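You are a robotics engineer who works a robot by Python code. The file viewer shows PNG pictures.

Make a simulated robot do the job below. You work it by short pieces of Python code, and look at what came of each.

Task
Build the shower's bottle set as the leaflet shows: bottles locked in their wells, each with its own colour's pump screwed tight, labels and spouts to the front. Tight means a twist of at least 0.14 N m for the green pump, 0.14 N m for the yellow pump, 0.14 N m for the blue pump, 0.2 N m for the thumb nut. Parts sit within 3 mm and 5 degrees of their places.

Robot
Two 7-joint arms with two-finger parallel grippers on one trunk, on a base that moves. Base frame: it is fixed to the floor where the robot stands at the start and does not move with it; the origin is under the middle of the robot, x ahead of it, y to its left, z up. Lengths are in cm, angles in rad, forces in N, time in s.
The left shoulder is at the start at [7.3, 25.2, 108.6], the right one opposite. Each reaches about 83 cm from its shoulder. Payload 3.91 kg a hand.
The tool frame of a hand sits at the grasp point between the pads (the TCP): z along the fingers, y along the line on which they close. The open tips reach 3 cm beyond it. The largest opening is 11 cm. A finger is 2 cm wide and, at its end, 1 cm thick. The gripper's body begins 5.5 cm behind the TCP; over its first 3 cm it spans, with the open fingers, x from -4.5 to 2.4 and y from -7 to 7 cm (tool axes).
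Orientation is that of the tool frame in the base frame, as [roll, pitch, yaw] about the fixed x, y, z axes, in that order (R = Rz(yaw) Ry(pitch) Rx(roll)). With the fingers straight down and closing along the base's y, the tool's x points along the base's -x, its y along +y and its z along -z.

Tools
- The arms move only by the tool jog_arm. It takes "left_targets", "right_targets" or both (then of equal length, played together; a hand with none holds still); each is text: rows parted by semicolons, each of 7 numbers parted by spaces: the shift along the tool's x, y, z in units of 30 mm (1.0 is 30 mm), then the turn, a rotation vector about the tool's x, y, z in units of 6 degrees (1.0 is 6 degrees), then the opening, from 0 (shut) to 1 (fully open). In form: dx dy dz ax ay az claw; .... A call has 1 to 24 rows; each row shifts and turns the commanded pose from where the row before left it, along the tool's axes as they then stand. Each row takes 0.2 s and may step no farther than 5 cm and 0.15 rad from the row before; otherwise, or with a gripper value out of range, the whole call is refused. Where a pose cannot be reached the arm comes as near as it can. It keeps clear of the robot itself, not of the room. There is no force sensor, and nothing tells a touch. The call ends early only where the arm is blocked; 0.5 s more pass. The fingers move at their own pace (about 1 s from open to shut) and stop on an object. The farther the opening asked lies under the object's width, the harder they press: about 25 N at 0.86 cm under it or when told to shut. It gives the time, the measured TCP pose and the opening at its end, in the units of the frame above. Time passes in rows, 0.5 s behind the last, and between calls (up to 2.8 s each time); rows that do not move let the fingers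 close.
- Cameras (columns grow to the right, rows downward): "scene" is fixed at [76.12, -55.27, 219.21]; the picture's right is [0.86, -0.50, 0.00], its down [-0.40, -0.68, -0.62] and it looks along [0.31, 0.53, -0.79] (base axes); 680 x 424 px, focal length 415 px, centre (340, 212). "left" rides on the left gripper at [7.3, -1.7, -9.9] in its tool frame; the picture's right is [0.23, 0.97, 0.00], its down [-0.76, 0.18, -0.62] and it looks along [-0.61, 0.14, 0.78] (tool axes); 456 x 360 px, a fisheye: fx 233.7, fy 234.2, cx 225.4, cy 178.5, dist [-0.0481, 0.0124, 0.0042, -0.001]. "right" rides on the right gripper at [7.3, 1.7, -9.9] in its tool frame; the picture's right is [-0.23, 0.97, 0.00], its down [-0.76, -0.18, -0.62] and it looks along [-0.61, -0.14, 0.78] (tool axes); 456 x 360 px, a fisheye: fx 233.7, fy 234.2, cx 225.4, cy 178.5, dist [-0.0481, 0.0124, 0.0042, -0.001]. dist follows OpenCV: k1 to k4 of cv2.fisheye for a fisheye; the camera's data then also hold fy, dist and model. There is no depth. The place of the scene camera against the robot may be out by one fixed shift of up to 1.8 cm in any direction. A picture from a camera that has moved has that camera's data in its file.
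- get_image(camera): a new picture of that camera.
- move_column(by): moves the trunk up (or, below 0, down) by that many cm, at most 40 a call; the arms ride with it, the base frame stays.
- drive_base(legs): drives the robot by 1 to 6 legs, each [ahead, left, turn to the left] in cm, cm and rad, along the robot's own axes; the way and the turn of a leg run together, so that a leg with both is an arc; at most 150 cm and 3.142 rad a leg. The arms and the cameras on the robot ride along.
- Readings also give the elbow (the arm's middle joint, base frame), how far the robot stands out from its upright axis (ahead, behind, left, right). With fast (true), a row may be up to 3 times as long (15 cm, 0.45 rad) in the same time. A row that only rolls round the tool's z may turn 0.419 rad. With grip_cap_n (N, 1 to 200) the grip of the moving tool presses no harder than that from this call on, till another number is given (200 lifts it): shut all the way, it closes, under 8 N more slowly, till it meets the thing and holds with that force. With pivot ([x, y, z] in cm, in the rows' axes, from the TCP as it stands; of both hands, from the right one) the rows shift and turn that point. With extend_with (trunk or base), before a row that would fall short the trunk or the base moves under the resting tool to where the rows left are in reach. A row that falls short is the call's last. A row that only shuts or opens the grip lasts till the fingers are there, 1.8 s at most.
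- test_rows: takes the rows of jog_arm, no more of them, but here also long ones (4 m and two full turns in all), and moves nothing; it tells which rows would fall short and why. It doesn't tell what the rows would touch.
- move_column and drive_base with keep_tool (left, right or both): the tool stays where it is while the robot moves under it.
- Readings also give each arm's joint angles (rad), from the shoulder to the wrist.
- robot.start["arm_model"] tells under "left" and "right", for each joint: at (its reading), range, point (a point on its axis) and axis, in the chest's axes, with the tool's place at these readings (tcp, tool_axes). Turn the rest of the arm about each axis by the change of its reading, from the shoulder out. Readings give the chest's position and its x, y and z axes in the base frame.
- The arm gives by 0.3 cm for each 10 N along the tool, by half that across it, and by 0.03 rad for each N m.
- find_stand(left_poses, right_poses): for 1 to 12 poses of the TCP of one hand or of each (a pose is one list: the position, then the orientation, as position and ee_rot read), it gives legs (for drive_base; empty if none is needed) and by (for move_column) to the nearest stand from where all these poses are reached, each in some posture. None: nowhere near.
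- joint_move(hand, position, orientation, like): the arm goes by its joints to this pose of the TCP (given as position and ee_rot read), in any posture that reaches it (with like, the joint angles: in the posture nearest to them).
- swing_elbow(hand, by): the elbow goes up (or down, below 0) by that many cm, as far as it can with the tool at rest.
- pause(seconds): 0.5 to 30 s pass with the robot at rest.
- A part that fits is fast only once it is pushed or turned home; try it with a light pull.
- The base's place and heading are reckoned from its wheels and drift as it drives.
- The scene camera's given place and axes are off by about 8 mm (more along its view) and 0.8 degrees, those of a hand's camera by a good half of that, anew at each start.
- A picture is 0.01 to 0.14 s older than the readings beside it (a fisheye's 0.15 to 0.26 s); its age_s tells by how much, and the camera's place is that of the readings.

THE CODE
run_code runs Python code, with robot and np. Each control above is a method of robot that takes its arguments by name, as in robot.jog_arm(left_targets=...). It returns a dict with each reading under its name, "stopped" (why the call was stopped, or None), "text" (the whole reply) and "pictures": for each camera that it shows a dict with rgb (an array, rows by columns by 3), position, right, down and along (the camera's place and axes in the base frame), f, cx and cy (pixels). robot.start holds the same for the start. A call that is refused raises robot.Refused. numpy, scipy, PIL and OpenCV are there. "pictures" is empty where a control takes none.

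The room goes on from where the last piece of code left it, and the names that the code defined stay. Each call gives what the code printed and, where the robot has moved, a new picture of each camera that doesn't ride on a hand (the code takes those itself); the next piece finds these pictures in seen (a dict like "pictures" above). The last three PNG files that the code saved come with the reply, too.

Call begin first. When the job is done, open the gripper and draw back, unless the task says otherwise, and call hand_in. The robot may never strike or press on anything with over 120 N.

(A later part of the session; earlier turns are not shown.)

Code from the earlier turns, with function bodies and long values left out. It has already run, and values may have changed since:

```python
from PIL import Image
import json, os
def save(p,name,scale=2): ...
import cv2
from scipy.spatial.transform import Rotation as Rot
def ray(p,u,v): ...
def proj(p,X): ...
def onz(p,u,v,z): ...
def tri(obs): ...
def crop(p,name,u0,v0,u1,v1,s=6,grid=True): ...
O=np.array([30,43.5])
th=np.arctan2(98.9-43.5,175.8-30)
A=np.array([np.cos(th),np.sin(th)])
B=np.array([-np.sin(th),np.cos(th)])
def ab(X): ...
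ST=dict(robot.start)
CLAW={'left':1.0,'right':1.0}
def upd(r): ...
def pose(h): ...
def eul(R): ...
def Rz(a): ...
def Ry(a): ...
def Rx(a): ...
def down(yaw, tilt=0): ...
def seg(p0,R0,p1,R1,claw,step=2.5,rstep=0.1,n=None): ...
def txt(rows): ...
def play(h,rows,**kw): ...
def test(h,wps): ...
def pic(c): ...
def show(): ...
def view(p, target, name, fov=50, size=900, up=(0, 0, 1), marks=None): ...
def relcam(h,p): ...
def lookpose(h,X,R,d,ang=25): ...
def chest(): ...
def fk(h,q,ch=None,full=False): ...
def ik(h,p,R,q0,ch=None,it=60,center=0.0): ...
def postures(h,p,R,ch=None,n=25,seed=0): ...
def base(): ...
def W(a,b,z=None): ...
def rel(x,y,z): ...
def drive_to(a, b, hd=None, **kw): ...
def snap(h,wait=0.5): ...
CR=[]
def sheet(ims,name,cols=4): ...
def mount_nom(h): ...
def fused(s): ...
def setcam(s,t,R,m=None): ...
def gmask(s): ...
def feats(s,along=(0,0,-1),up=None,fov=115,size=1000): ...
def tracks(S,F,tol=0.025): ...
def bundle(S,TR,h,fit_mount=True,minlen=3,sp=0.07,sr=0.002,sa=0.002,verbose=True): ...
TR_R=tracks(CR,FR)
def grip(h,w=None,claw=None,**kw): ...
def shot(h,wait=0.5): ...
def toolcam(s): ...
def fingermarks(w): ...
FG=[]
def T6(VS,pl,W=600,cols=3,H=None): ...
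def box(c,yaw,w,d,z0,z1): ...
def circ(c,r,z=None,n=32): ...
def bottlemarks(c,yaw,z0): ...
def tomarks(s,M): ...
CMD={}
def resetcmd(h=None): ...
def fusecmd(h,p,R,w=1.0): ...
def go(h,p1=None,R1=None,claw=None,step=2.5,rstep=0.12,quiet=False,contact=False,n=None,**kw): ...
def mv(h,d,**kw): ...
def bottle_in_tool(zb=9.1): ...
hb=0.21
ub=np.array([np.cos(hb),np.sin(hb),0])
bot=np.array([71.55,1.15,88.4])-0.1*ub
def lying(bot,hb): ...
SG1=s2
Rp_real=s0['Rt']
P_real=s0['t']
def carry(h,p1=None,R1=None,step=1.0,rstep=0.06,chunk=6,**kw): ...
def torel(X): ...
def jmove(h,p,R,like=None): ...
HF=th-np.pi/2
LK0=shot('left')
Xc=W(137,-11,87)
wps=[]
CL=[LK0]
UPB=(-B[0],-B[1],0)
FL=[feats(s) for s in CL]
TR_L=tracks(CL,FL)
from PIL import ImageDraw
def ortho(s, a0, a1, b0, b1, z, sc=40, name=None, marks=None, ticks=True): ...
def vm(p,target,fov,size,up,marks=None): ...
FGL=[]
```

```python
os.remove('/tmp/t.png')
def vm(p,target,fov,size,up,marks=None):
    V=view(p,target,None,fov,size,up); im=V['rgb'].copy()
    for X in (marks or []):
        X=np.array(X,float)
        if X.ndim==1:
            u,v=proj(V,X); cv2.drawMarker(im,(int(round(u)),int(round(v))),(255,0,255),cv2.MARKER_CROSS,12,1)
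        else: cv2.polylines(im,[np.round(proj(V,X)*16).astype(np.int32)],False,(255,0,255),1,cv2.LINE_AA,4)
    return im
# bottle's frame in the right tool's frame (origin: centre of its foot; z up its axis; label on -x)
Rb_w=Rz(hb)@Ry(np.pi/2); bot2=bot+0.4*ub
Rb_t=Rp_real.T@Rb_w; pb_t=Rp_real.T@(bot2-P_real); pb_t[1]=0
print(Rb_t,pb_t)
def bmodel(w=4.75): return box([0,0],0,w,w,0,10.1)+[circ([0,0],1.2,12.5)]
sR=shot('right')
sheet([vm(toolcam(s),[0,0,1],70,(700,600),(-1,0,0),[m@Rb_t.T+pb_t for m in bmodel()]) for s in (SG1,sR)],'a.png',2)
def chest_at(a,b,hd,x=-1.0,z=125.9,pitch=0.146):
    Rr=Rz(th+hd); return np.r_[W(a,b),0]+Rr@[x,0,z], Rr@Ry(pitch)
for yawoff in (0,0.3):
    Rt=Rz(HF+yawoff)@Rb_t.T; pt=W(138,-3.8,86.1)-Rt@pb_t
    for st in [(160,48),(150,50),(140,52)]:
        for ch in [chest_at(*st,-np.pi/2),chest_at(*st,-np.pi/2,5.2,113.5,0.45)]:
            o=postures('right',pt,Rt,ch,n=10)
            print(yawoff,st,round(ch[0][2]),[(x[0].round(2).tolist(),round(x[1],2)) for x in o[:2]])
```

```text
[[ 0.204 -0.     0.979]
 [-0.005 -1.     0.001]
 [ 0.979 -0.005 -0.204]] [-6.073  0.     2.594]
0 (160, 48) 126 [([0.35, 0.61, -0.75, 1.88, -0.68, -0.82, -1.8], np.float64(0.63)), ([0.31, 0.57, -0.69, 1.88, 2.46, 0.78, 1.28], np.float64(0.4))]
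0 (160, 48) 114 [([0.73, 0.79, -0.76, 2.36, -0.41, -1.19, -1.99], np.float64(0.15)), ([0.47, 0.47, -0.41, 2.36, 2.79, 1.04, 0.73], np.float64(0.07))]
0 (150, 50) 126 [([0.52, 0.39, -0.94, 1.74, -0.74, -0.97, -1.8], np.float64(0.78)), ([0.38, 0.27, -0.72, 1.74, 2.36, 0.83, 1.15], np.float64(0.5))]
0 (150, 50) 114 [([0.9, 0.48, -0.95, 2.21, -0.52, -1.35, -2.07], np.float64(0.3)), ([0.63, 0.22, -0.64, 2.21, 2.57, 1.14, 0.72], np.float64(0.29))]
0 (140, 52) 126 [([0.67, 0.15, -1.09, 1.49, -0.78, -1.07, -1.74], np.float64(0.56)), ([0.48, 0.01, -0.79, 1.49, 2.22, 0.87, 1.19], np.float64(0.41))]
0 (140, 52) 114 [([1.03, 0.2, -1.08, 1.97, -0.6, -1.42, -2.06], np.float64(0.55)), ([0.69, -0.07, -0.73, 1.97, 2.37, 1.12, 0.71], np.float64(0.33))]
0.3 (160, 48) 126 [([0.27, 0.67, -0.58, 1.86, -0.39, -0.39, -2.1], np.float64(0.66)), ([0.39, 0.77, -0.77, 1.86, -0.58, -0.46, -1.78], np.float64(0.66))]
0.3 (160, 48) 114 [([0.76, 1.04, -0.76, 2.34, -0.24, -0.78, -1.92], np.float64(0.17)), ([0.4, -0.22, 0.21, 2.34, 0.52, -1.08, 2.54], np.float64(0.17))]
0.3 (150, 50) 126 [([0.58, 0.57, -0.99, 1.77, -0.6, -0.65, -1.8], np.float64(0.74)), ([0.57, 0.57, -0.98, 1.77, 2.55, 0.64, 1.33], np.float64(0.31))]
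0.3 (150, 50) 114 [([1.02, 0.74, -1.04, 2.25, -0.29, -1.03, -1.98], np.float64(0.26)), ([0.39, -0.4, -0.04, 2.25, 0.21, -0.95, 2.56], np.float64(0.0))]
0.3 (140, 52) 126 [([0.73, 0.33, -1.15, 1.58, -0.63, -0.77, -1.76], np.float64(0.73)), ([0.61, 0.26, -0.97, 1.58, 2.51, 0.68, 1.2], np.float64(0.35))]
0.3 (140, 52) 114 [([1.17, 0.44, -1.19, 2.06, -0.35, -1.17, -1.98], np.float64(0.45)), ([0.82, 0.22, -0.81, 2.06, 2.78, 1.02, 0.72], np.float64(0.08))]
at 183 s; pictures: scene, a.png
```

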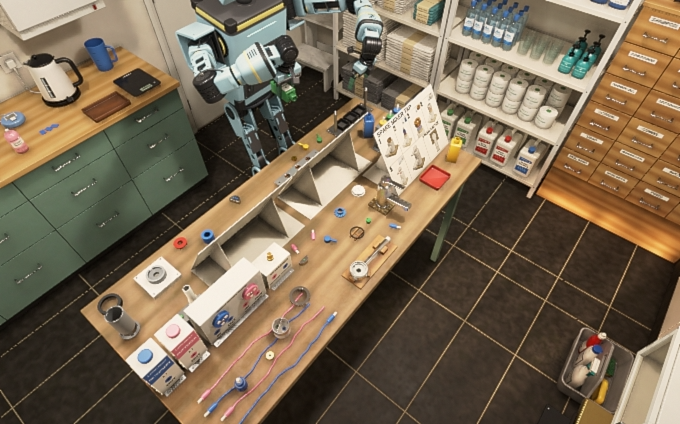

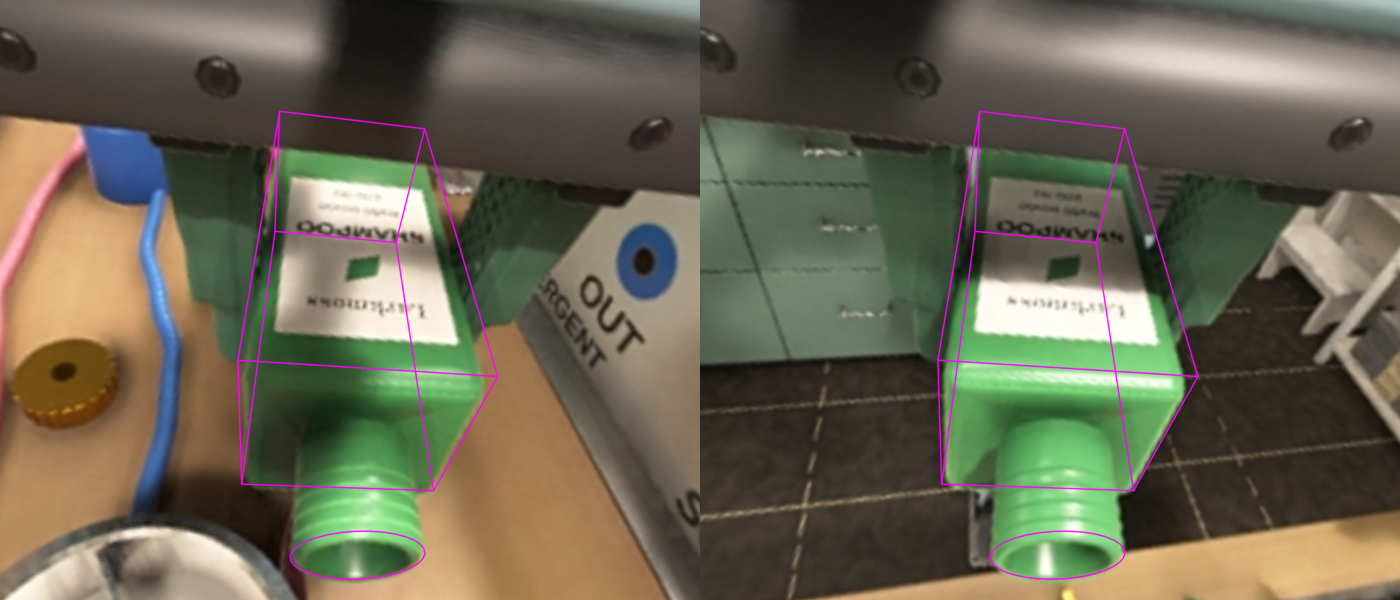

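```python
go('left',W(143,-6,116),down(HF,0))
r=drive_to(150,49,-np.pi/2); resetcmd()
Rt=Rz(HF)@Rb_t.T; pt=W(138,-3.8,86.1)-Rt@pb_t
pa=pt+np.r_[5*B,24]
o=postures('right',pa,Rt,n=14)
for x in o: print(x[0],round(x[1],2))
qq=[x[0] for x in o if x[0][6]<-1 and x[0][5]<0][0]
r=jmove('right',pa,Rt,qq); print(ST['right_grip_width'])
print(test('right',[(pt+[0,0,6],Rt),(pt,Rt),(pt-Rt[:,2]*8,Rt)])['text'])
```

```text
left at [165.9   88.56 116.07] err [ 0.09 -0.12  0.07] rot [-0.002 -0.005  0.001] w 10.96
base [150.463  48.681] hd -1.579 [53.5, 28.0, 54.8, 50.1]
[ 0.982  0.5   -1.021  2.335 -0.214 -1.647 -2.079] 0.18
[ 0.525  0.051 -0.554  2.335  2.713  1.429  0.429] 0.15
Traceback (most recent call last):
  File "code45", line 9, in <module>
    r=jmove('right',pa,Rt,qq); print(ST['right_grip_width'])
  File "code33", line 4, in jmove
    r=upd(robot.joint_move(hand=h,position=[float(x) for x in p],orientation=eul(R),**kw)); resetcmd(h)
          ~~~~~~~~~~~~~~~~^^^^^^^^^^^^^^^^^^^^^^^^^^^^^^^^^^^^^^^^^^^^^^^^^^^^^^^^^^^^^^^
Refused: it found no way there; nothing moved
at 188 s; pictures: scene
```

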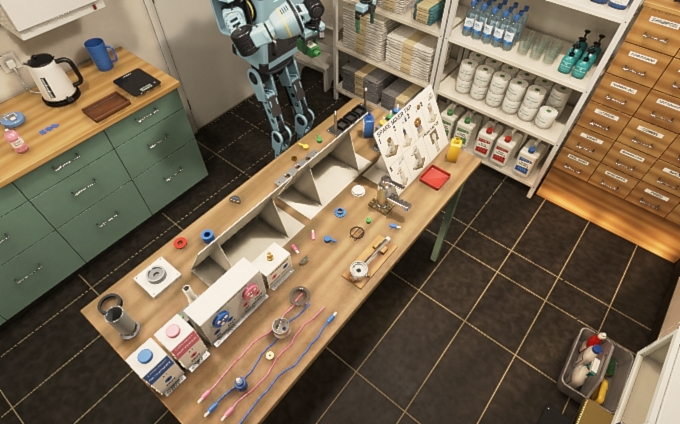

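```python
q0=np.array(ST['right_joint angles'])
pa=pt+np.r_[4*B,17]
q1,e,m=ik('right',pa,Rt,[0.85,0.5,-1.0,2.1,-0.4,-1.4,-2.0]); print(q1,e,m)
def jpath(h,qs,n=24):
    out=[]
    for qa,qb in zip(qs[:-1],qs[1:]):
        for t in np.linspace(0,1,n+1)[1:]: out.append(fk(h,np.array(qa)+(np.array(qb)-np.array(qa))*t))
    return out
path=jpath('right',[q0,q1],24)
for p,R in path[1::2]: print(torel(p).round(1),ab(p).round(1),(Rz(-base()[2])@R[:,2]).round(2))
print(test('right',path)['text']); print(torel(pose('left')[0]))
```

```text
[ 0.799  0.512 -1.036  2.236 -0.382 -1.462 -2.03 ] 8.069342073637813e-05 0.2773695415435018
[ 40.9 -12.4 119.6] [137.7   7.9 119.6] [-0.22  0.3  -0.93]
[ 40.   -6.5 119. ] [143.7   8.8 119. ] [-0.24  0.56 -0.79]
[ 39.2  -1.5 119.9] [148.7   9.5 119.9] [-0.23  0.77 -0.59]
[ 39.    2.2 121.7] [152.4   9.7 121.7] [-0.19  0.92 -0.34]
[ 39.6   4.4 124. ] [154.5   9.  124. ] [-0.08  0.99 -0.09]
[ 41.2   4.9 125.8] [155.    7.4 125.8] [0.08 0.99 0.14]
[ 43.5   4.  126.7] [154.1   5.2 126.7] [0.28 0.91 0.3 ]
[ 46.    1.9 126.1] [152.    2.7 126.1] [0.51 0.78 0.37]
[ 48.2  -1.  123.8] [149.    0.5 123.8] [0.72 0.61 0.34]
[ 49.5  -4.6 120. ] [145.5  -0.7 120. ] [0.89 0.41 0.22]
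[ 49.3  -8.3 115.1] [141.7  -0.5 115.1] [0.98 0.2  0.03]
[ 47.3 -12.1 109.6] [138.    1.5 109.6] [ 0.98  0.   -0.2 ]
every row is in reach
[ 41.372  22.179 116.08 ]
at 188 s; pictures: scene
```

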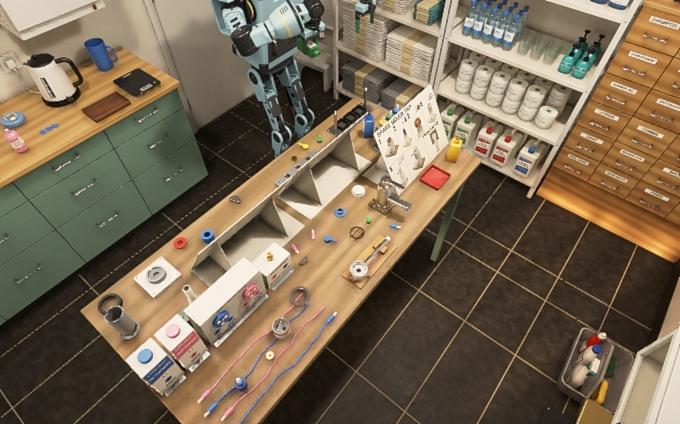

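```python
go('left',rel(40,36,116))
def follow(h,path,chunk=12,step=2.5,rstep=0.12):
    w0=ST[h+'_grip_width']
    for i in range(0,len(path),chunk):
        p,R,v=CMD[h]; rows=[]
        for p1,R1 in path[i:i+chunk]:
            rows+=seg(p,R,p1,R1,CLAW[h],step,rstep); p,R=p1,R1
        r=play(h,rows); pm,Rm=pose(h); CMD[h]=[p,R,v+0.1]
        e=np.linalg.norm(pm-p); er=np.linalg.norm(Rot.from_matrix(Rm@R.T).as_rotvec())
        print(i,'err %.2f %.3f'%(e,er),ST[h+'_joint angles'],ST[h+'_grip_width'])
        if r['stopped'] or e>0.8 or er>0.04 or abs(ST[h+'_grip_width']-w0)>0.25: resetcmd(h); print('!! halt'); return False
        fusecmd(h,pm,Rm)
    return True
ok=follow('right',jpath('right',[q0,q1],60))
print(test('right',[(pt+[0,0,6],Rt),(pt,Rt),(pt-Rt[:,2]*8,Rt)])['text'])
```

```text
left at [201.01 117.78 116.03] err [-0.    0.33  0.03] rot [0. 0. 0.] w 10.96
0 err 0.24 0.005 [1.58, 0.593, -1.169, 1.773, -1.096, 1.34, 0.649] 4.56
12 err 0.27 0.010 [1.215, 0.496, -0.927, 1.902, -1.169, 0.78, 0.134] 4.56
24 err 0.14 0.007 [0.979, 0.419, -0.85, 2.007, -1.946, 0.213, 0.361] 4.56
36 err 0.13 0.004 [0.429, -0.133, -0.356, 2.124, -2.859, 0.604, 0.199] 4.56
48 err 15.14 0.834 [0.429, -0.133, -0.358, 2.124, -2.859, 0.604, 0.199] 4.56
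!! halt
right hand would fall short: row 1, 2, 3 (row 1: the arm would meet the robot's body; short by 24.9 cm and 0.838 rad; another posture of the arm reaches the last pose; with extend_with the robot looks for a place from which the rows are in reach)
at 201 s; pictures: scene
```

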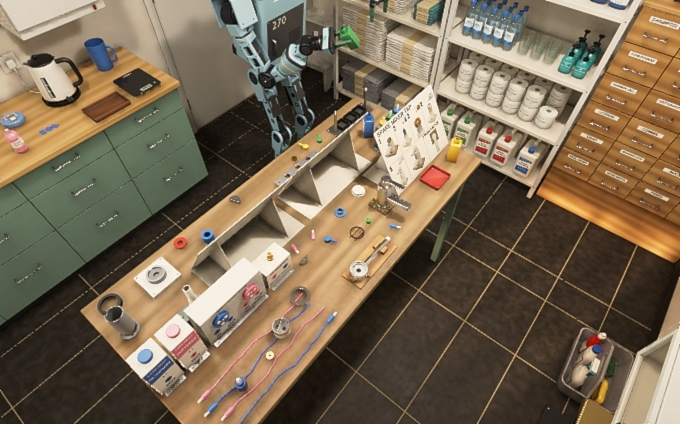

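```python
print(ab(pose('right')[0]))
for pa_ in [pa,pa+[0,0,7],pa+np.r_[-4*B,10]]:
    qk,e,m=ik('right',pa_,Rt,q1)
    try:
        r=jmove('right',pa_,Rt,qk); break
    except robot.Refused as ex: print(ex)
print(ST['right_grip_width'])
print(test('right',[(pt+[0,0,6],Rt),(pt,Rt),(pt-Rt[:,2]*8,Rt)])['text'])
```

```text
[147.035  -0.317 121.7  ]
it found no way there; nothing moved
it found no way there; nothing moved
it found no way there; nothing moved
4.56
right hand would fall short: row 1, 2, 3 (row 1: the arm would meet the robot's body; short by 24.9 cm and 0.838 rad; another posture of the arm reaches the last pose; with extend_with the robot looks for a place from which the rows are in reach)
at 201 s; pictures: scene
```

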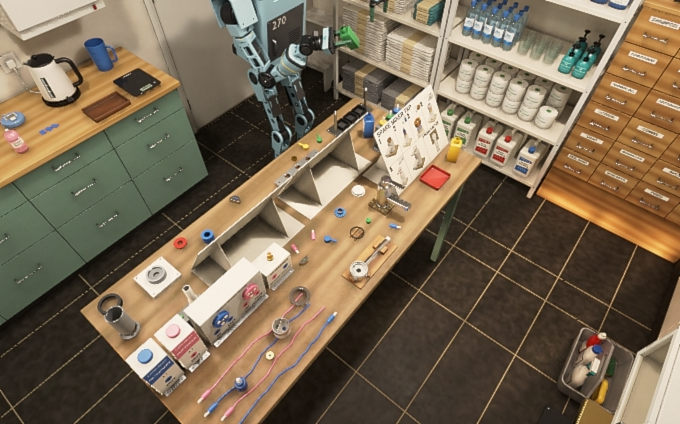

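```python
def qnow(h): return np.array(ST[h+'_joint angles'])
def jgo(h,qt,n=12):
    # joint-space step expressed as tool rows, relative to the present reading
    resetcmd(h); q=qnow(h); p0,R0=fk(h,q); pc,Rc,_=CMD[h]
    path=[(p+(pc-p0),R@R0.T@Rc) for p,R in jpath(h,[q,qt],n)]
    return follow(h,path,chunk=n)
qa=np.array([0.95,0.45,-0.9,2.0,-1.2,0.6,-0.6])
for p,R in jpath('right',[qnow('right'),qa],6): print(torel(p).round(1))
q=qnow('right'); jgo('right',(q+qa)/2,10); jgo('right',qa,10)
```

```text
[ 46.6   1.6 122.8]
[ 43.8   4.9 123. ]
[ 41.    6.9 122.3]
[ 38.7   7.6 121.3]
[ 37.    7.2 120.2]
[ 36.1   5.9 119.3]
0 err 0.05 0.003 [0.754, 0.237, -0.712, 2.058, -2.047, 0.501, -0.112] 4.56
0 err 0.10 0.003 [0.834, 0.356, -0.749, 2.002, -1.339, 0.747, -0.531] 4.56
at 206 s; pictures: scene
```

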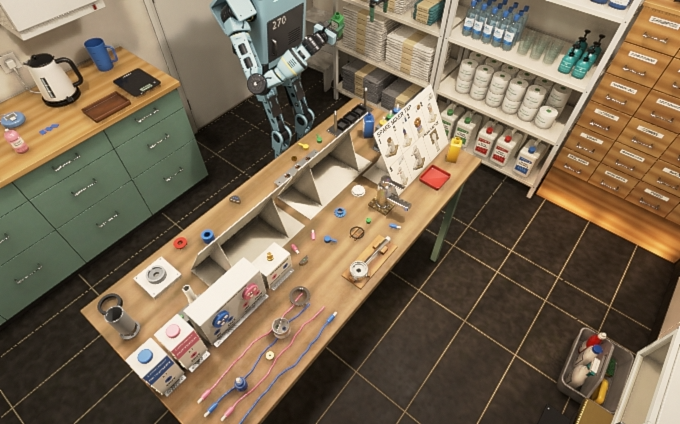

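```python
q=qnow('right'); q[5]=0.35; q[4]=-1.0; q[6]=-0.9; jgo('right',q,5)
q=qnow('right'); q[5]=0.1; jgo('right',q,3)
q=qnow('right'); q[5]=-0.4; jgo('right',q,5)
```

```text
0 err 0.17 0.006 [0.719, 0.213, -0.586, 2.0, -1.293, 0.527, -0.7] 4.56
0 err 0.21 0.006 [0.688, 0.164, -0.539, 2.004, -1.447, 0.154, -0.578] 4.56
0 err 0.11 0.008 [0.618, 0.021, -0.419, 1.998, -1.52, -0.229, -0.611] 4.56
at 211 s; pictures: scene
```

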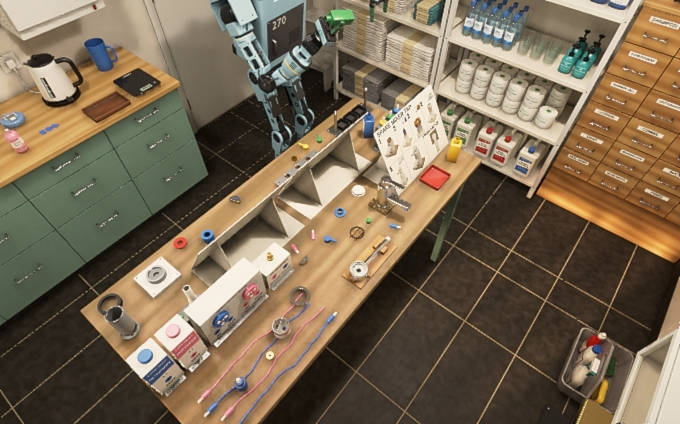

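```python
q=qnow('right'); qm=(q+q1)/2; qm[5]=-1.0
ok=jgo('right',qm,12) and jgo('right',q1,12)
print(ab(pose('right')[0]),ab(pa))
print(test('right',[(pa,Rt),(pt+[0,0,6],Rt),(pt,Rt),(pt-Rt[:,2]*8,Rt)])['text'])
```

```text
0 err 0.22 0.003 [0.562, 0.08, -0.552, 2.126, -0.949, -0.799, -1.513] 4.56
0 err 0.24 0.004 [0.581, 0.361, -0.796, 2.238, -0.447, -1.351, -2.279] 4.56
[138.132   1.365 109.75 ] [138.01    1.504 109.574]
every row is in reach
at 217 s; pictures: scene
```

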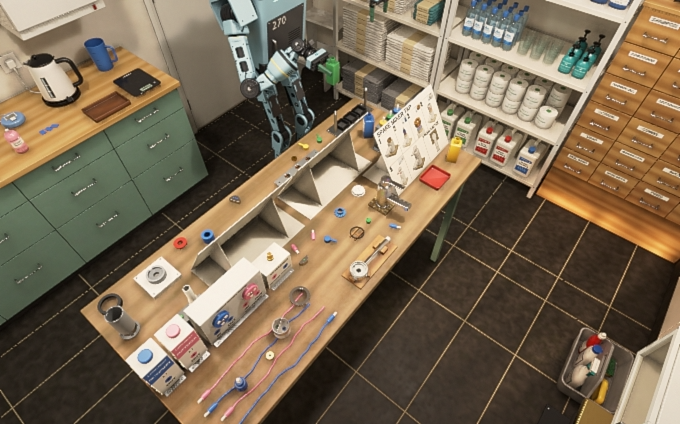

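```python
carry('right',pt+[0,0,5],Rt)
Rl=down(HF-1.35,np.radians(30)); pl=lookpose('left',W(138,-5,89),Rl,34); print(ab(pl)); print(test('left',[(pl,Rl)])['text'])
go('left',pl,Rl)
def rackmarks(dx=0,dy=0,z=86.6):
    M=box(W(138.15+dx,-11.1+dy),th-0.005,8.2,27.2,z,z)[:1]
    for a_ in (144.85,138.15,131.45): M+=box(W(a_+dx,-11.1+dy),th-0.005,5.3,5.3,z+1.5,z+1.5)[:1]
    for a_ in (149.75,126.55): M+=[np.array([W(a_+dx,-11.1+dy,z),W(a_+dx,-11.1+dy,99.5)])]
    return M
sl=shot('left'); sr=shot('right')
Mb=tomarks(sr,[m@Rb_t.T+pb_t for m in bmodel(4.6)])
Image.fromarray(vm(sl,W(138,-5,91),60,(1100,900),(0,0,1),Mb+rackmarks())).save('a.png')
Image.fromarray(vm(sr,W(138,-12,91),100,(1000,700),(0,0,1),rackmarks())).save('b.png')
```

```text
right at [159.77  90.04  97.61] err [-0.13 -0.15  0.04] rot [0.001 0.004 0.001] w 4.56
[153.963  -0.726 103.53 ]
every row is in reach
left at [174.4   97.39 103.63] err [ 0.22 -0.12  0.1 ] rot [-0.007 -0.005 -0.001] w 10.96
at 225 s; pictures: scene, a.png, b.png
```

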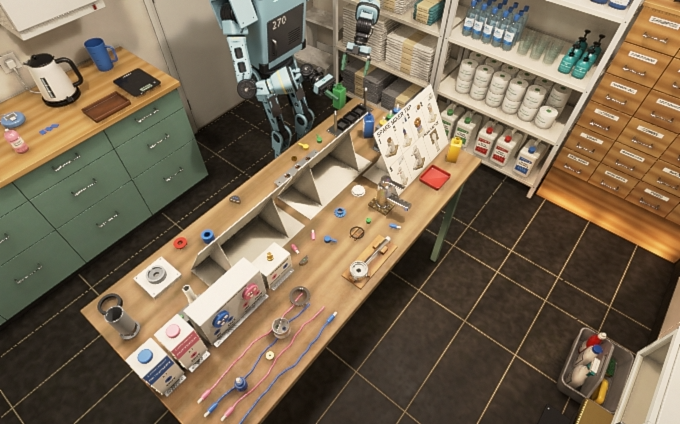

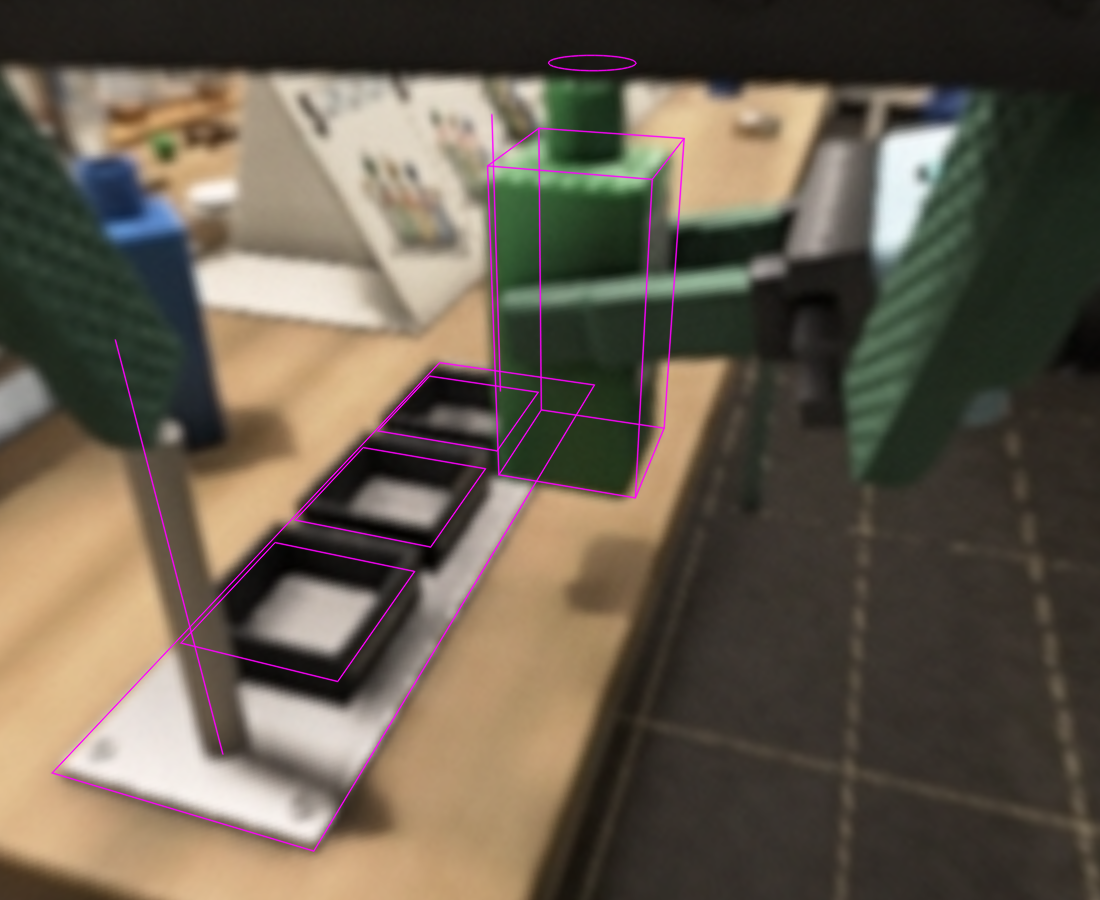

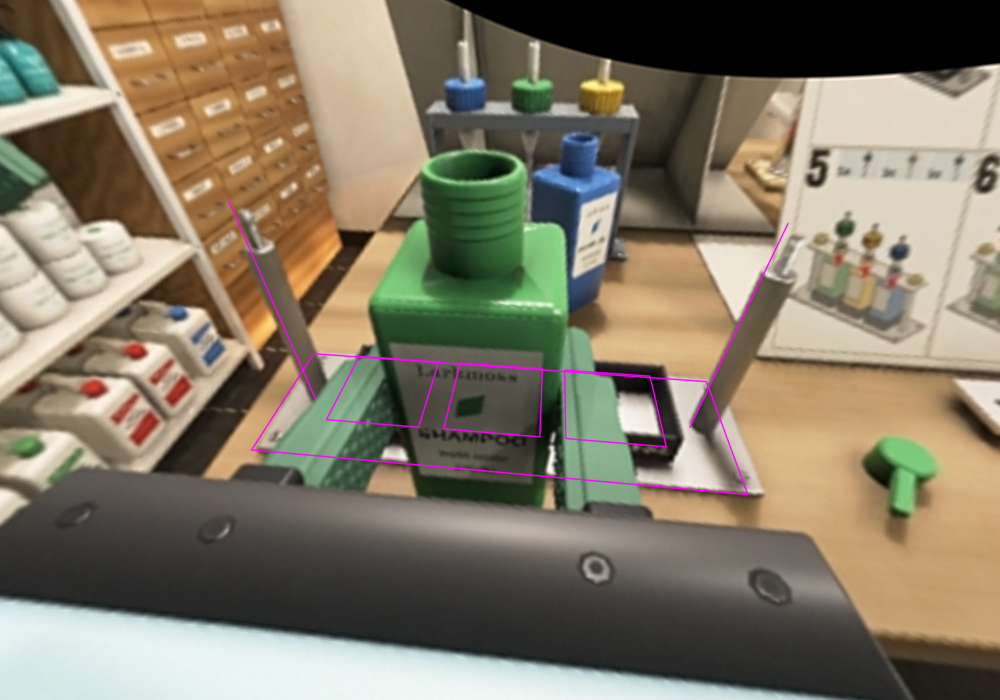

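```python
carry('right',pt+[0,0,0.6],Rt,step=0.7)
s1=shot('left'); r1=shot('right')
go('right',pt+[0,0,0.0],Rt,step=0.2,contact=True)
s2=shot('left'); r2=shot('right'); print(r1['t'],r2['t'])
sheet([vm(s,W(140,-4,88),25,(700,600),(0,0,1),tomarks(r,[m@Rb_t.T+pb_t for m in bmodel(4.6)])[:1]) for s,r in ((s1,r1),(s2,r2))],'a.png',2)
```

```text
right at [159.84  90.21  92.96] err [-0.06  0.02 -0.21] rot [-0.001  0.003  0.   ] w 4.56
right at [159.94  90.13  92.67] err [ 0.04 -0.06  0.1 ] rot [-0.002  0.001  0.002] w 4.56
[159.825  90.157  93.032] [159.857  90.112  92.758]
at 231 s; pictures: scene, a.png
```

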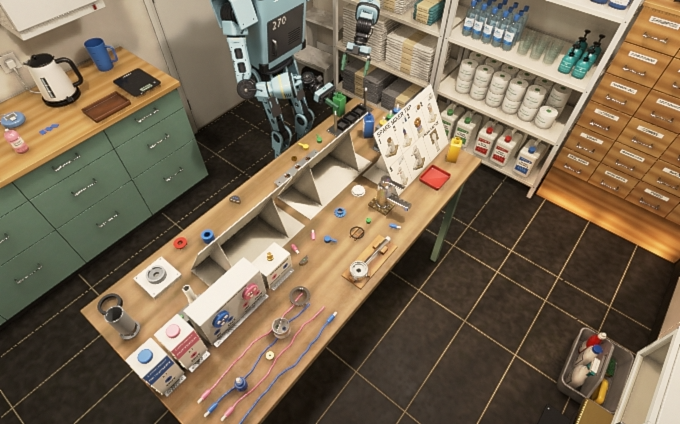

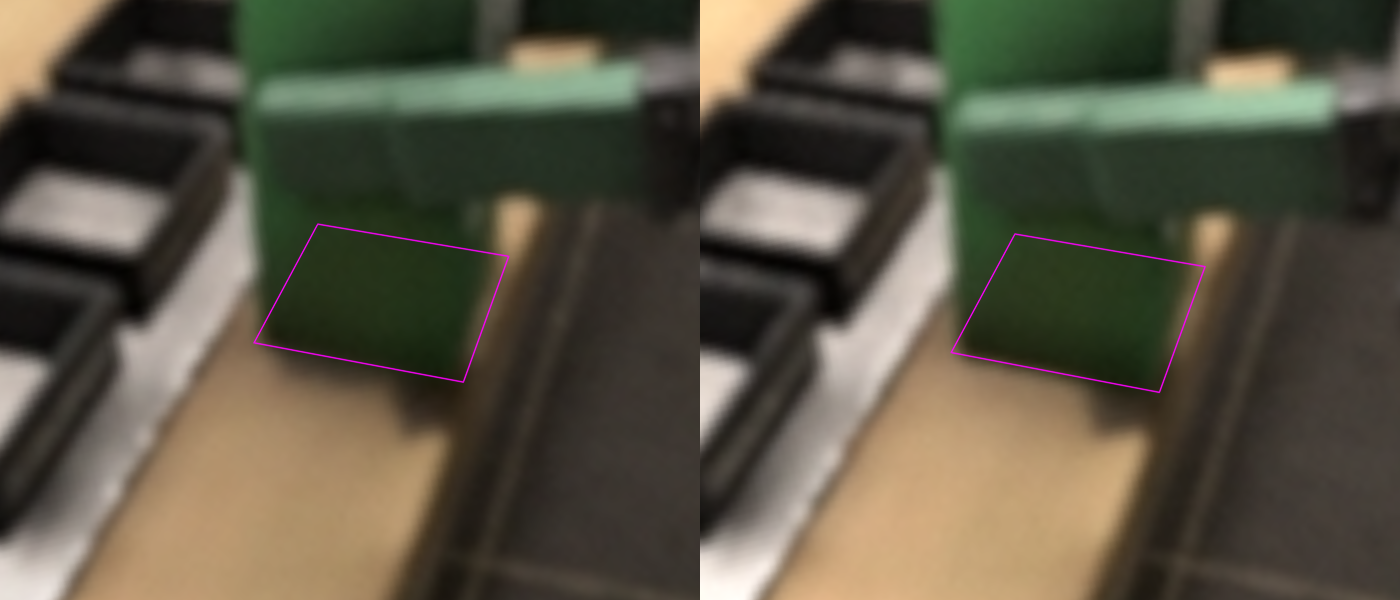

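```python
play('right',[[0,0,0,0,0,0,c/11] for c in (4.2,4.5,4.8,5.2,5.8,6.5,7.5)]); print(ST['right_grip_width'])
s3=shot('left')
go('right',CMD['right'][0]-Rt[:,2]*9,step=1.2)
s4=shot('left'); r4=shot('right')
sheet([vm(s,W(139,-4,91),35,(600,600),(0,0,1)) for s in (s2,s3,s4)],'a.png',3)
```

```text
7.46
right at [156.82  98.33  94.46] err [ 0.01 -0.11  0.05] rot [0.002 0.001 0.003] w 7.46
at 236 s; pictures: scene, a.png
```

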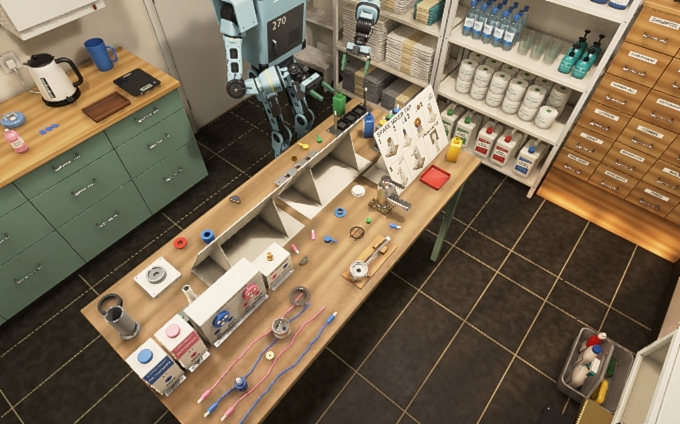

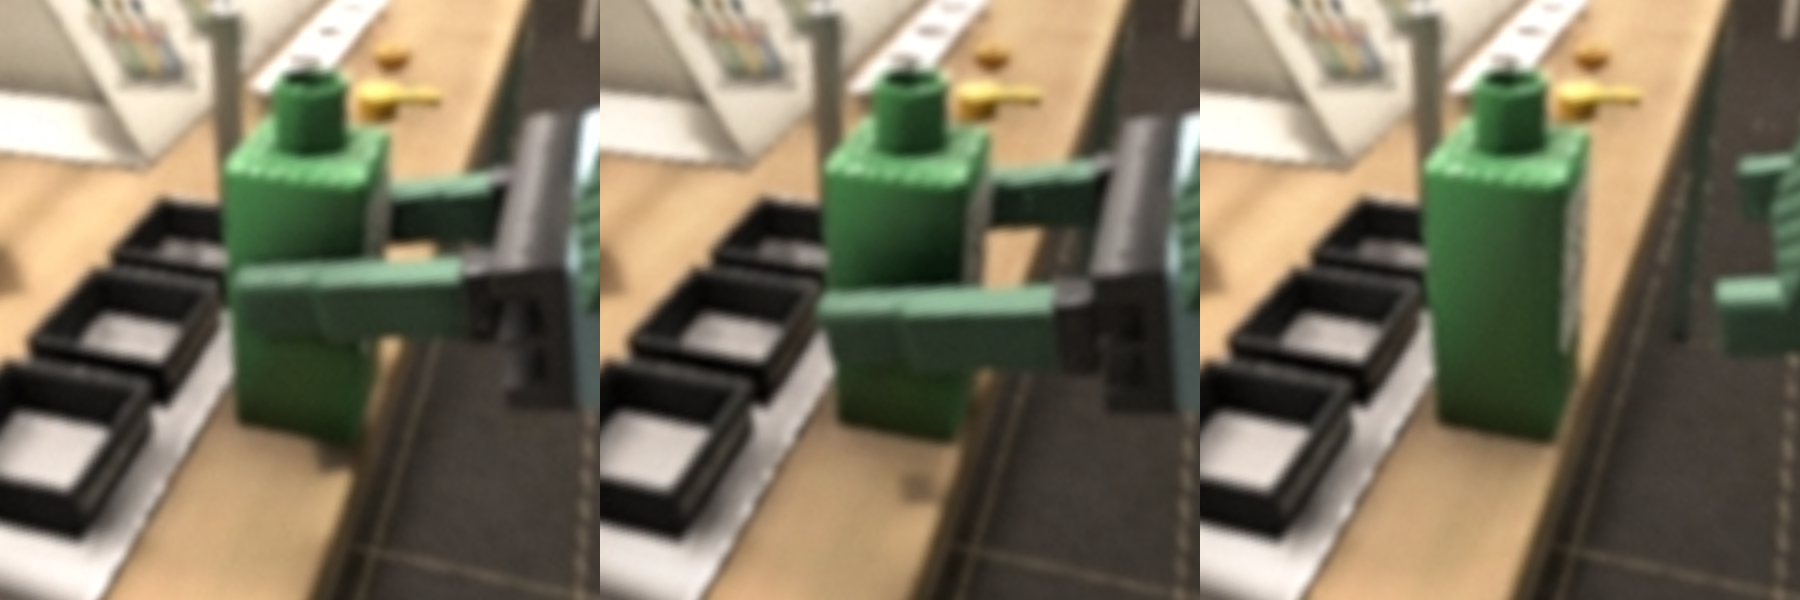

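```python
go('left',W(166,8,114),down(HF-0.8,0.15))
wp=[(W(136,7,108),Rt),(W(132,6,114),down(HF+np.pi,-0.7)),(W(130,6,114),down(HF+np.pi,0))]
print(test('right',wp)['text'])
for p,R in wp:
    go('right',p,R); print(ST['right_joint angles'],torel(ST['right_elbow']))
```

```text
left at [182.23 109.85 113.7 ] err [-0.1  -0.09 -0.3 ] rot [-0.002 -0.003  0.001] w 10.96
every row is in reach
right at [154.74  98.23 108.14] err [ 0.09 -0.12  0.14] rot [0.002 0.001 0.003] w 7.46
[0.412, 0.433, -0.791, 2.402, -0.529, -1.358, -2.279] [ 11.018 -37.877  96.21 ]
right at [151.23  95.99 113.95] err [-0.03 -0.   -0.05] rot [-0.001 -0.001 -0.002] w 7.46
[1.049, 0.567, -0.712, 2.327, 0.63, -2.007, -2.126] [ 24.744 -41.874 109.45 ]
right at [149.38  95.3  113.99] err [-0.01  0.02 -0.01] rot [ 0.007 -0.004 -0.006] w 7.46
[1.454, 0.653, -0.995, 1.852, 1.482, -2.018, -2.026] [ 28.019 -43.685 119.84 ]
at 243 s; pictures: scene
```

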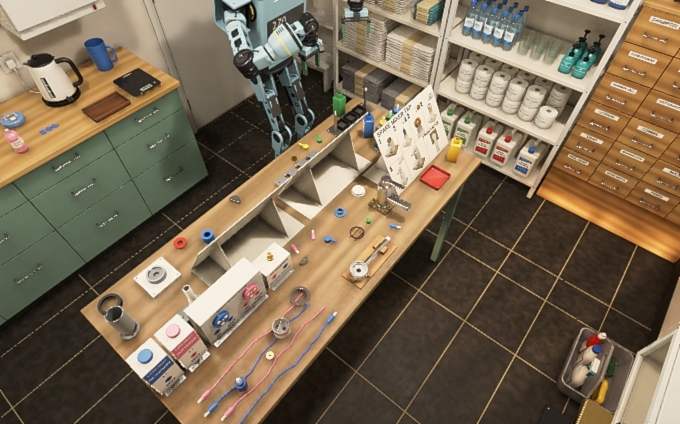

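```python
r=upd(robot.swing_elbow(hand='right',by=13)); resetcmd('right'); print(ST['right_joint angles'])
go('right',W(136,10,114),down(HF+np.pi/2,0),claw=1)
r=drive_to(144,32,-np.pi/2); resetcmd()
Xc=W(137,-12,88); wps=[]
for yaw,tilt,d in [(1.57,-0.15,35),(0.6,-0.1,35),(-0.3,-0.2,34),(-1.5,-0.3,34),(3.0,-0.3,34)]:
    R=down(HF+yaw,tilt); p=lookpose('right',Xc,R,d); wps.append((p,R)); print(ab(p))
wps=wps[-1:]+wps[:-1]
print(test('right',wps)['text']); print(ab(pose('left')[0]))
```

```text
[2.011, 0.745, -1.728, 1.854, 1.796, -1.55, -2.058]
right at [153.48 101.2  113.92] err [-0.1   0.05 -0.08] rot [-0.005  0.007 -0.002] w 10.97
base [143.257  32.505] hd -1.573 [46.4, 28.0, 52.9, 49.2]
[132.878 -11.253 110.613]
[134.651  -7.249 110.379]
[138.458  -9.569 109.821]
[137.608 -12.633 109.987]
[136.253 -12.461 109.987]
every row is in reach
[159.51   -7.999 113.86 ]
at 250 s; pictures: scene
```

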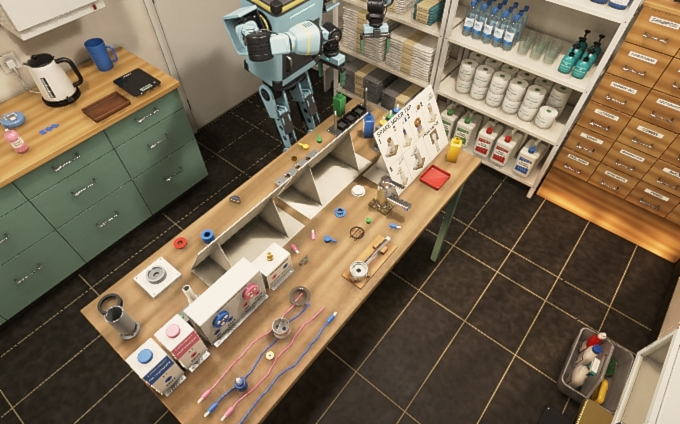

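```python
go('left',W(172,-4,114))
CR2=[]
for p,R in wps:
    r=go('right',p,R,rstep=0.14,quiet=True)
    if r['stopped']: break
    CR2.append(shot('right'))
FR2=[feats(s) for s in CR2]; T2=tracks(CR2,FR2); print(np.bincount([len(t) for t in T2]))
TT=TR_R+[[(i+len(CR),d) for i,d in t] for t in T2]
XX=bundle(CR+CR2,TT,'right')
sheet([ortho(s,123,153,-16,-5,88.4,30) for s in CR2],'a.png',2)
```

```text
left at [192.26 100.82 113.98] err [ 0.05 -0.03 -0.02] rot [0.001 0.005 0.001] w 10.96
[ 0  0 97  9  2  2]
64 229 rms px 0.71 [ 0.028 -0.128  0.086] [-0.474 -0.3   -0.069]
63 220 rms px 0.58 [ 0.041 -0.107  0.071] [-0.467 -0.288 -0.077]
56 191 rms px 0.40 [ 0.002 -0.107  0.114] [-0.427 -0.298 -0.194]
53 182 rms px 0.35 [ 0.    -0.11   0.106] [-0.424 -0.291 -0.215]
sd [0.176 0.055 0.351] [0.074 0.092 0.234]
[[ 0.037 -0.05  -0.028  0.518  1.259 -1.118 19.   ]
 [-0.074 -0.012 -0.003 -0.65  -0.111  1.127 18.   ]
 [-0.017  0.021  0.006 -0.037 -0.264  0.213  6.   ]
 [ 0.066  0.044 -0.007  0.397 -1.255  0.165  8.   ]
 [-0.013 -0.038  0.027 -1.359  0.248  0.862 12.   ]
 [-0.024 -0.038  0.058  1.182  1.062 -0.488 13.   ]
 [-0.008  0.082 -0.017 -0.713  0.341 -0.995 23.   ]
 [ 0.012 -0.003 -0.013  0.175 -0.284  1.117 18.   ]
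 [ 0.015  0.036  0.013  0.99   0.193 -0.142 10.   ]
 [ 0.006 -0.042 -0.035 -0.719 -0.83  -0.279 16.   ]
 [ 0.02  -0.015  0.018 -0.422 -0.353 -0.024  9.   ]
 [ 0.028  0.017 -0.004  0.437 -0.652  0.24  10.   ]
 [-0.025  0.004  0.001  0.058  0.622 -0.076  6.   ]
 [ 0.002  0.017 -0.018  0.479 -0.09   0.358  9.   ]
 [-0.026 -0.023  0.002 -0.496  0.465 -0.524  5.   ]]
at 265 s; pictures: scene, a.png
```

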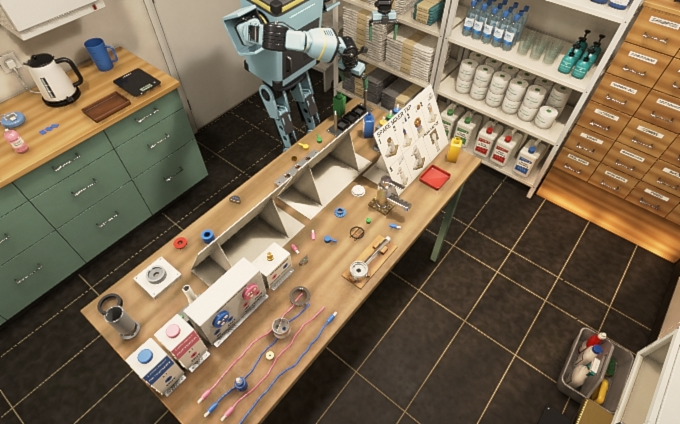

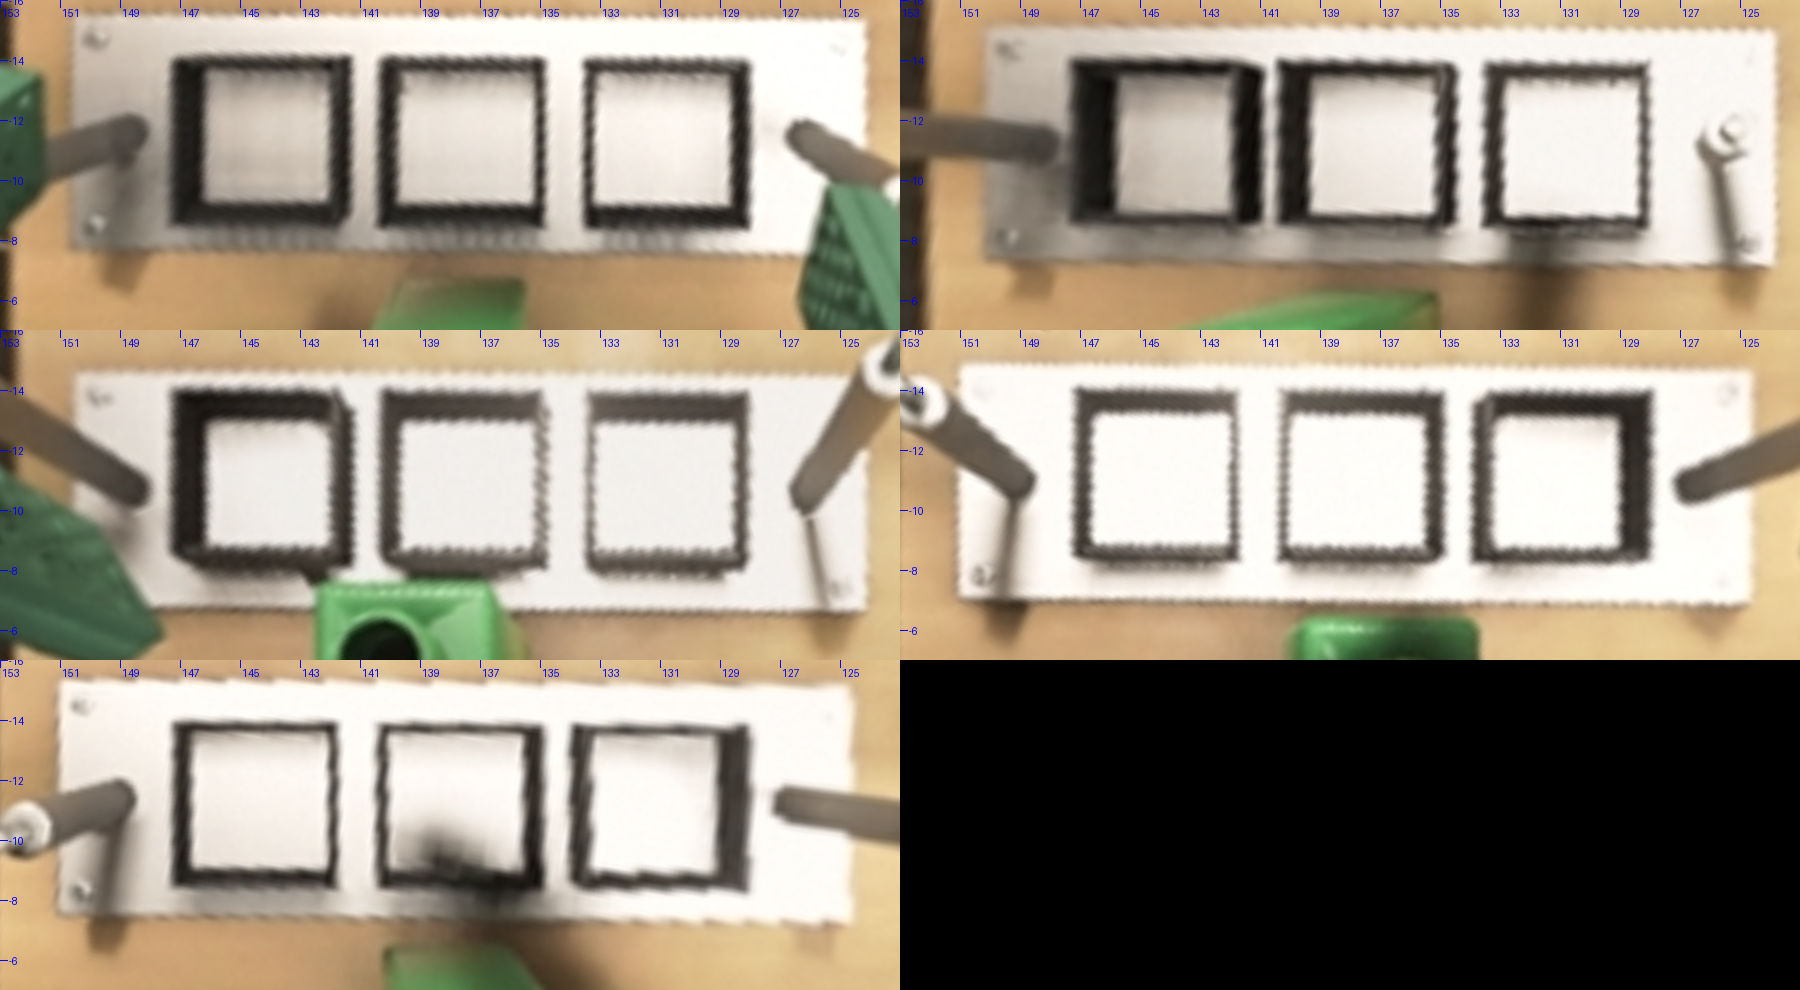

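```python
RK={'a':137.61,'b':-11.19,'yaw':-0.005}
def RW(u,v=0,z=None):
    c,s_=np.cos(RK['yaw']),np.sin(RK['yaw']); return W(RK['a']+u*c-v*s_,RK['b']+u*s_+v*c,z)
PITCH=6.85
sheet([ortho(s,133,143,-9,1,96.1,36) for s in CR2]+[ortho(s,130,140,-29,-19,96.1,36) for s in CR2],'a.png',5)
```

```text
at 265 s; pictures: a.png
```

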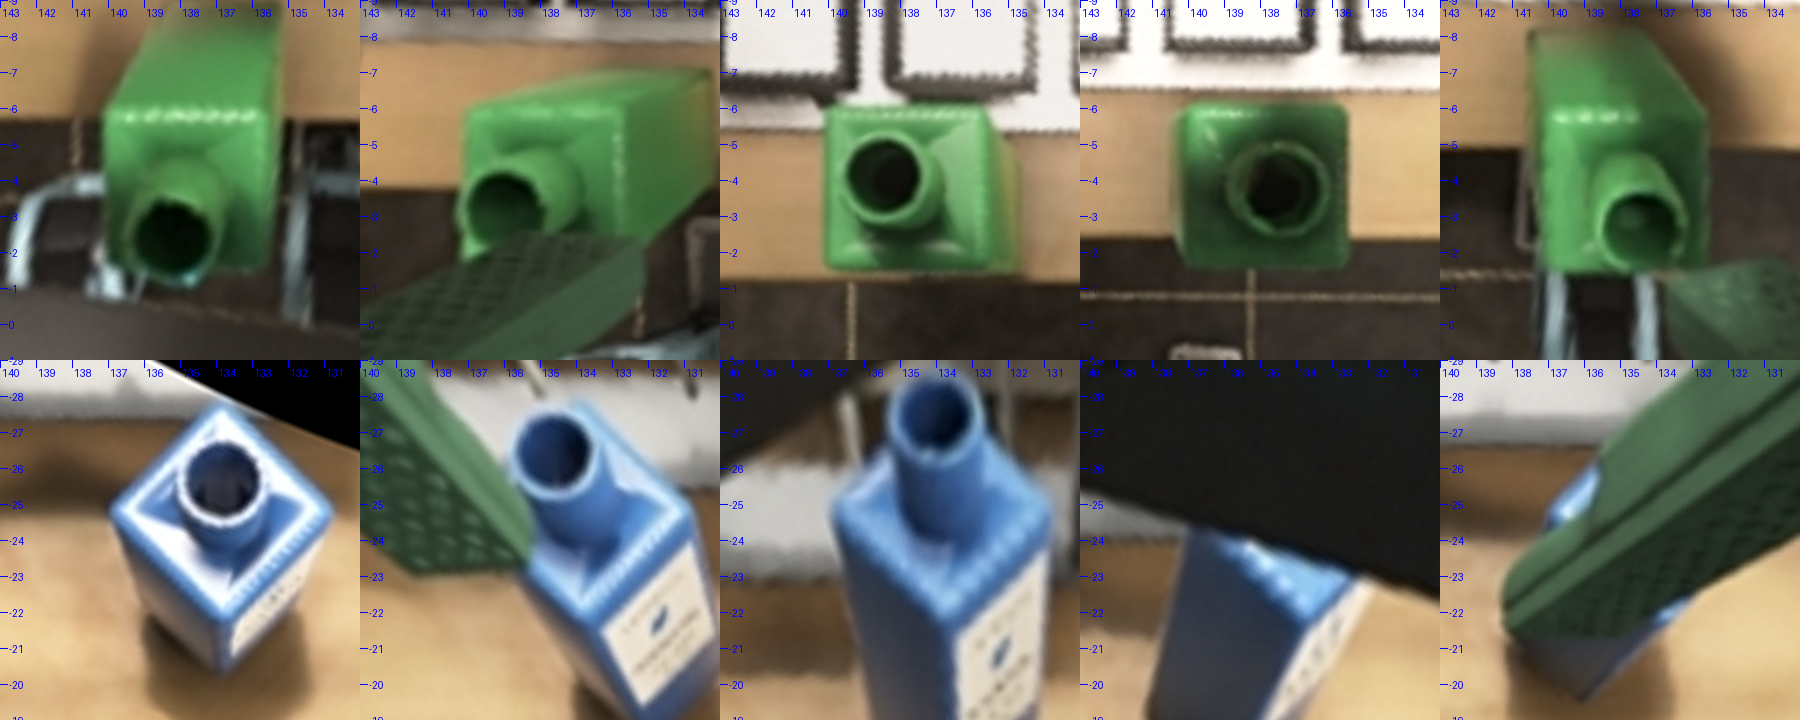

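```python
TZ=86.2
g=W(137.8,-3.8); Rg=down(th)
print(test('right',[([*g,108],Rg),([*g,95.3],Rg),([*g,100],Rg),(RW(PITCH,0,100),Rg),(RW(PITCH,0,95.7),Rg)])['text'])
go('right',[*g,108],Rg,claw=6.8/11,rstep=0.14)
go('right',[*g,100.5],Rg,step=1.5)
s=shot('right'); fusecmd('right',s['t'],s['Rt'])
def upright(c,yaw,z0,w=4.6): return [m@Rz(yaw).T+[c[0],c[1],z0] for m in box([0,0],0,w,w,0,10.0)+[circ([0,0],1.17,12.45)]]
Image.fromarray(vm(s,[*g,95],55,800,-s['Rt'][:,0],upright(g,th,TZ))).save('a.png'); print(ST['right_joint angles'])
```

```text
every row is in reach
right at [160.12  88.84 108.04] err [-0.04 -0.05  0.04] rot [-0.002 -0.004  0.002] w 6.76
right at [160.1   88.89 100.54] err [-0.06 -0.    0.04] rot [-0.002 -0.005  0.   ] w 6.76
[1.869, 0.375, -1.922, 1.948, 1.592, -1.244, -0.026]
at 272 s; pictures: scene, a.png
```

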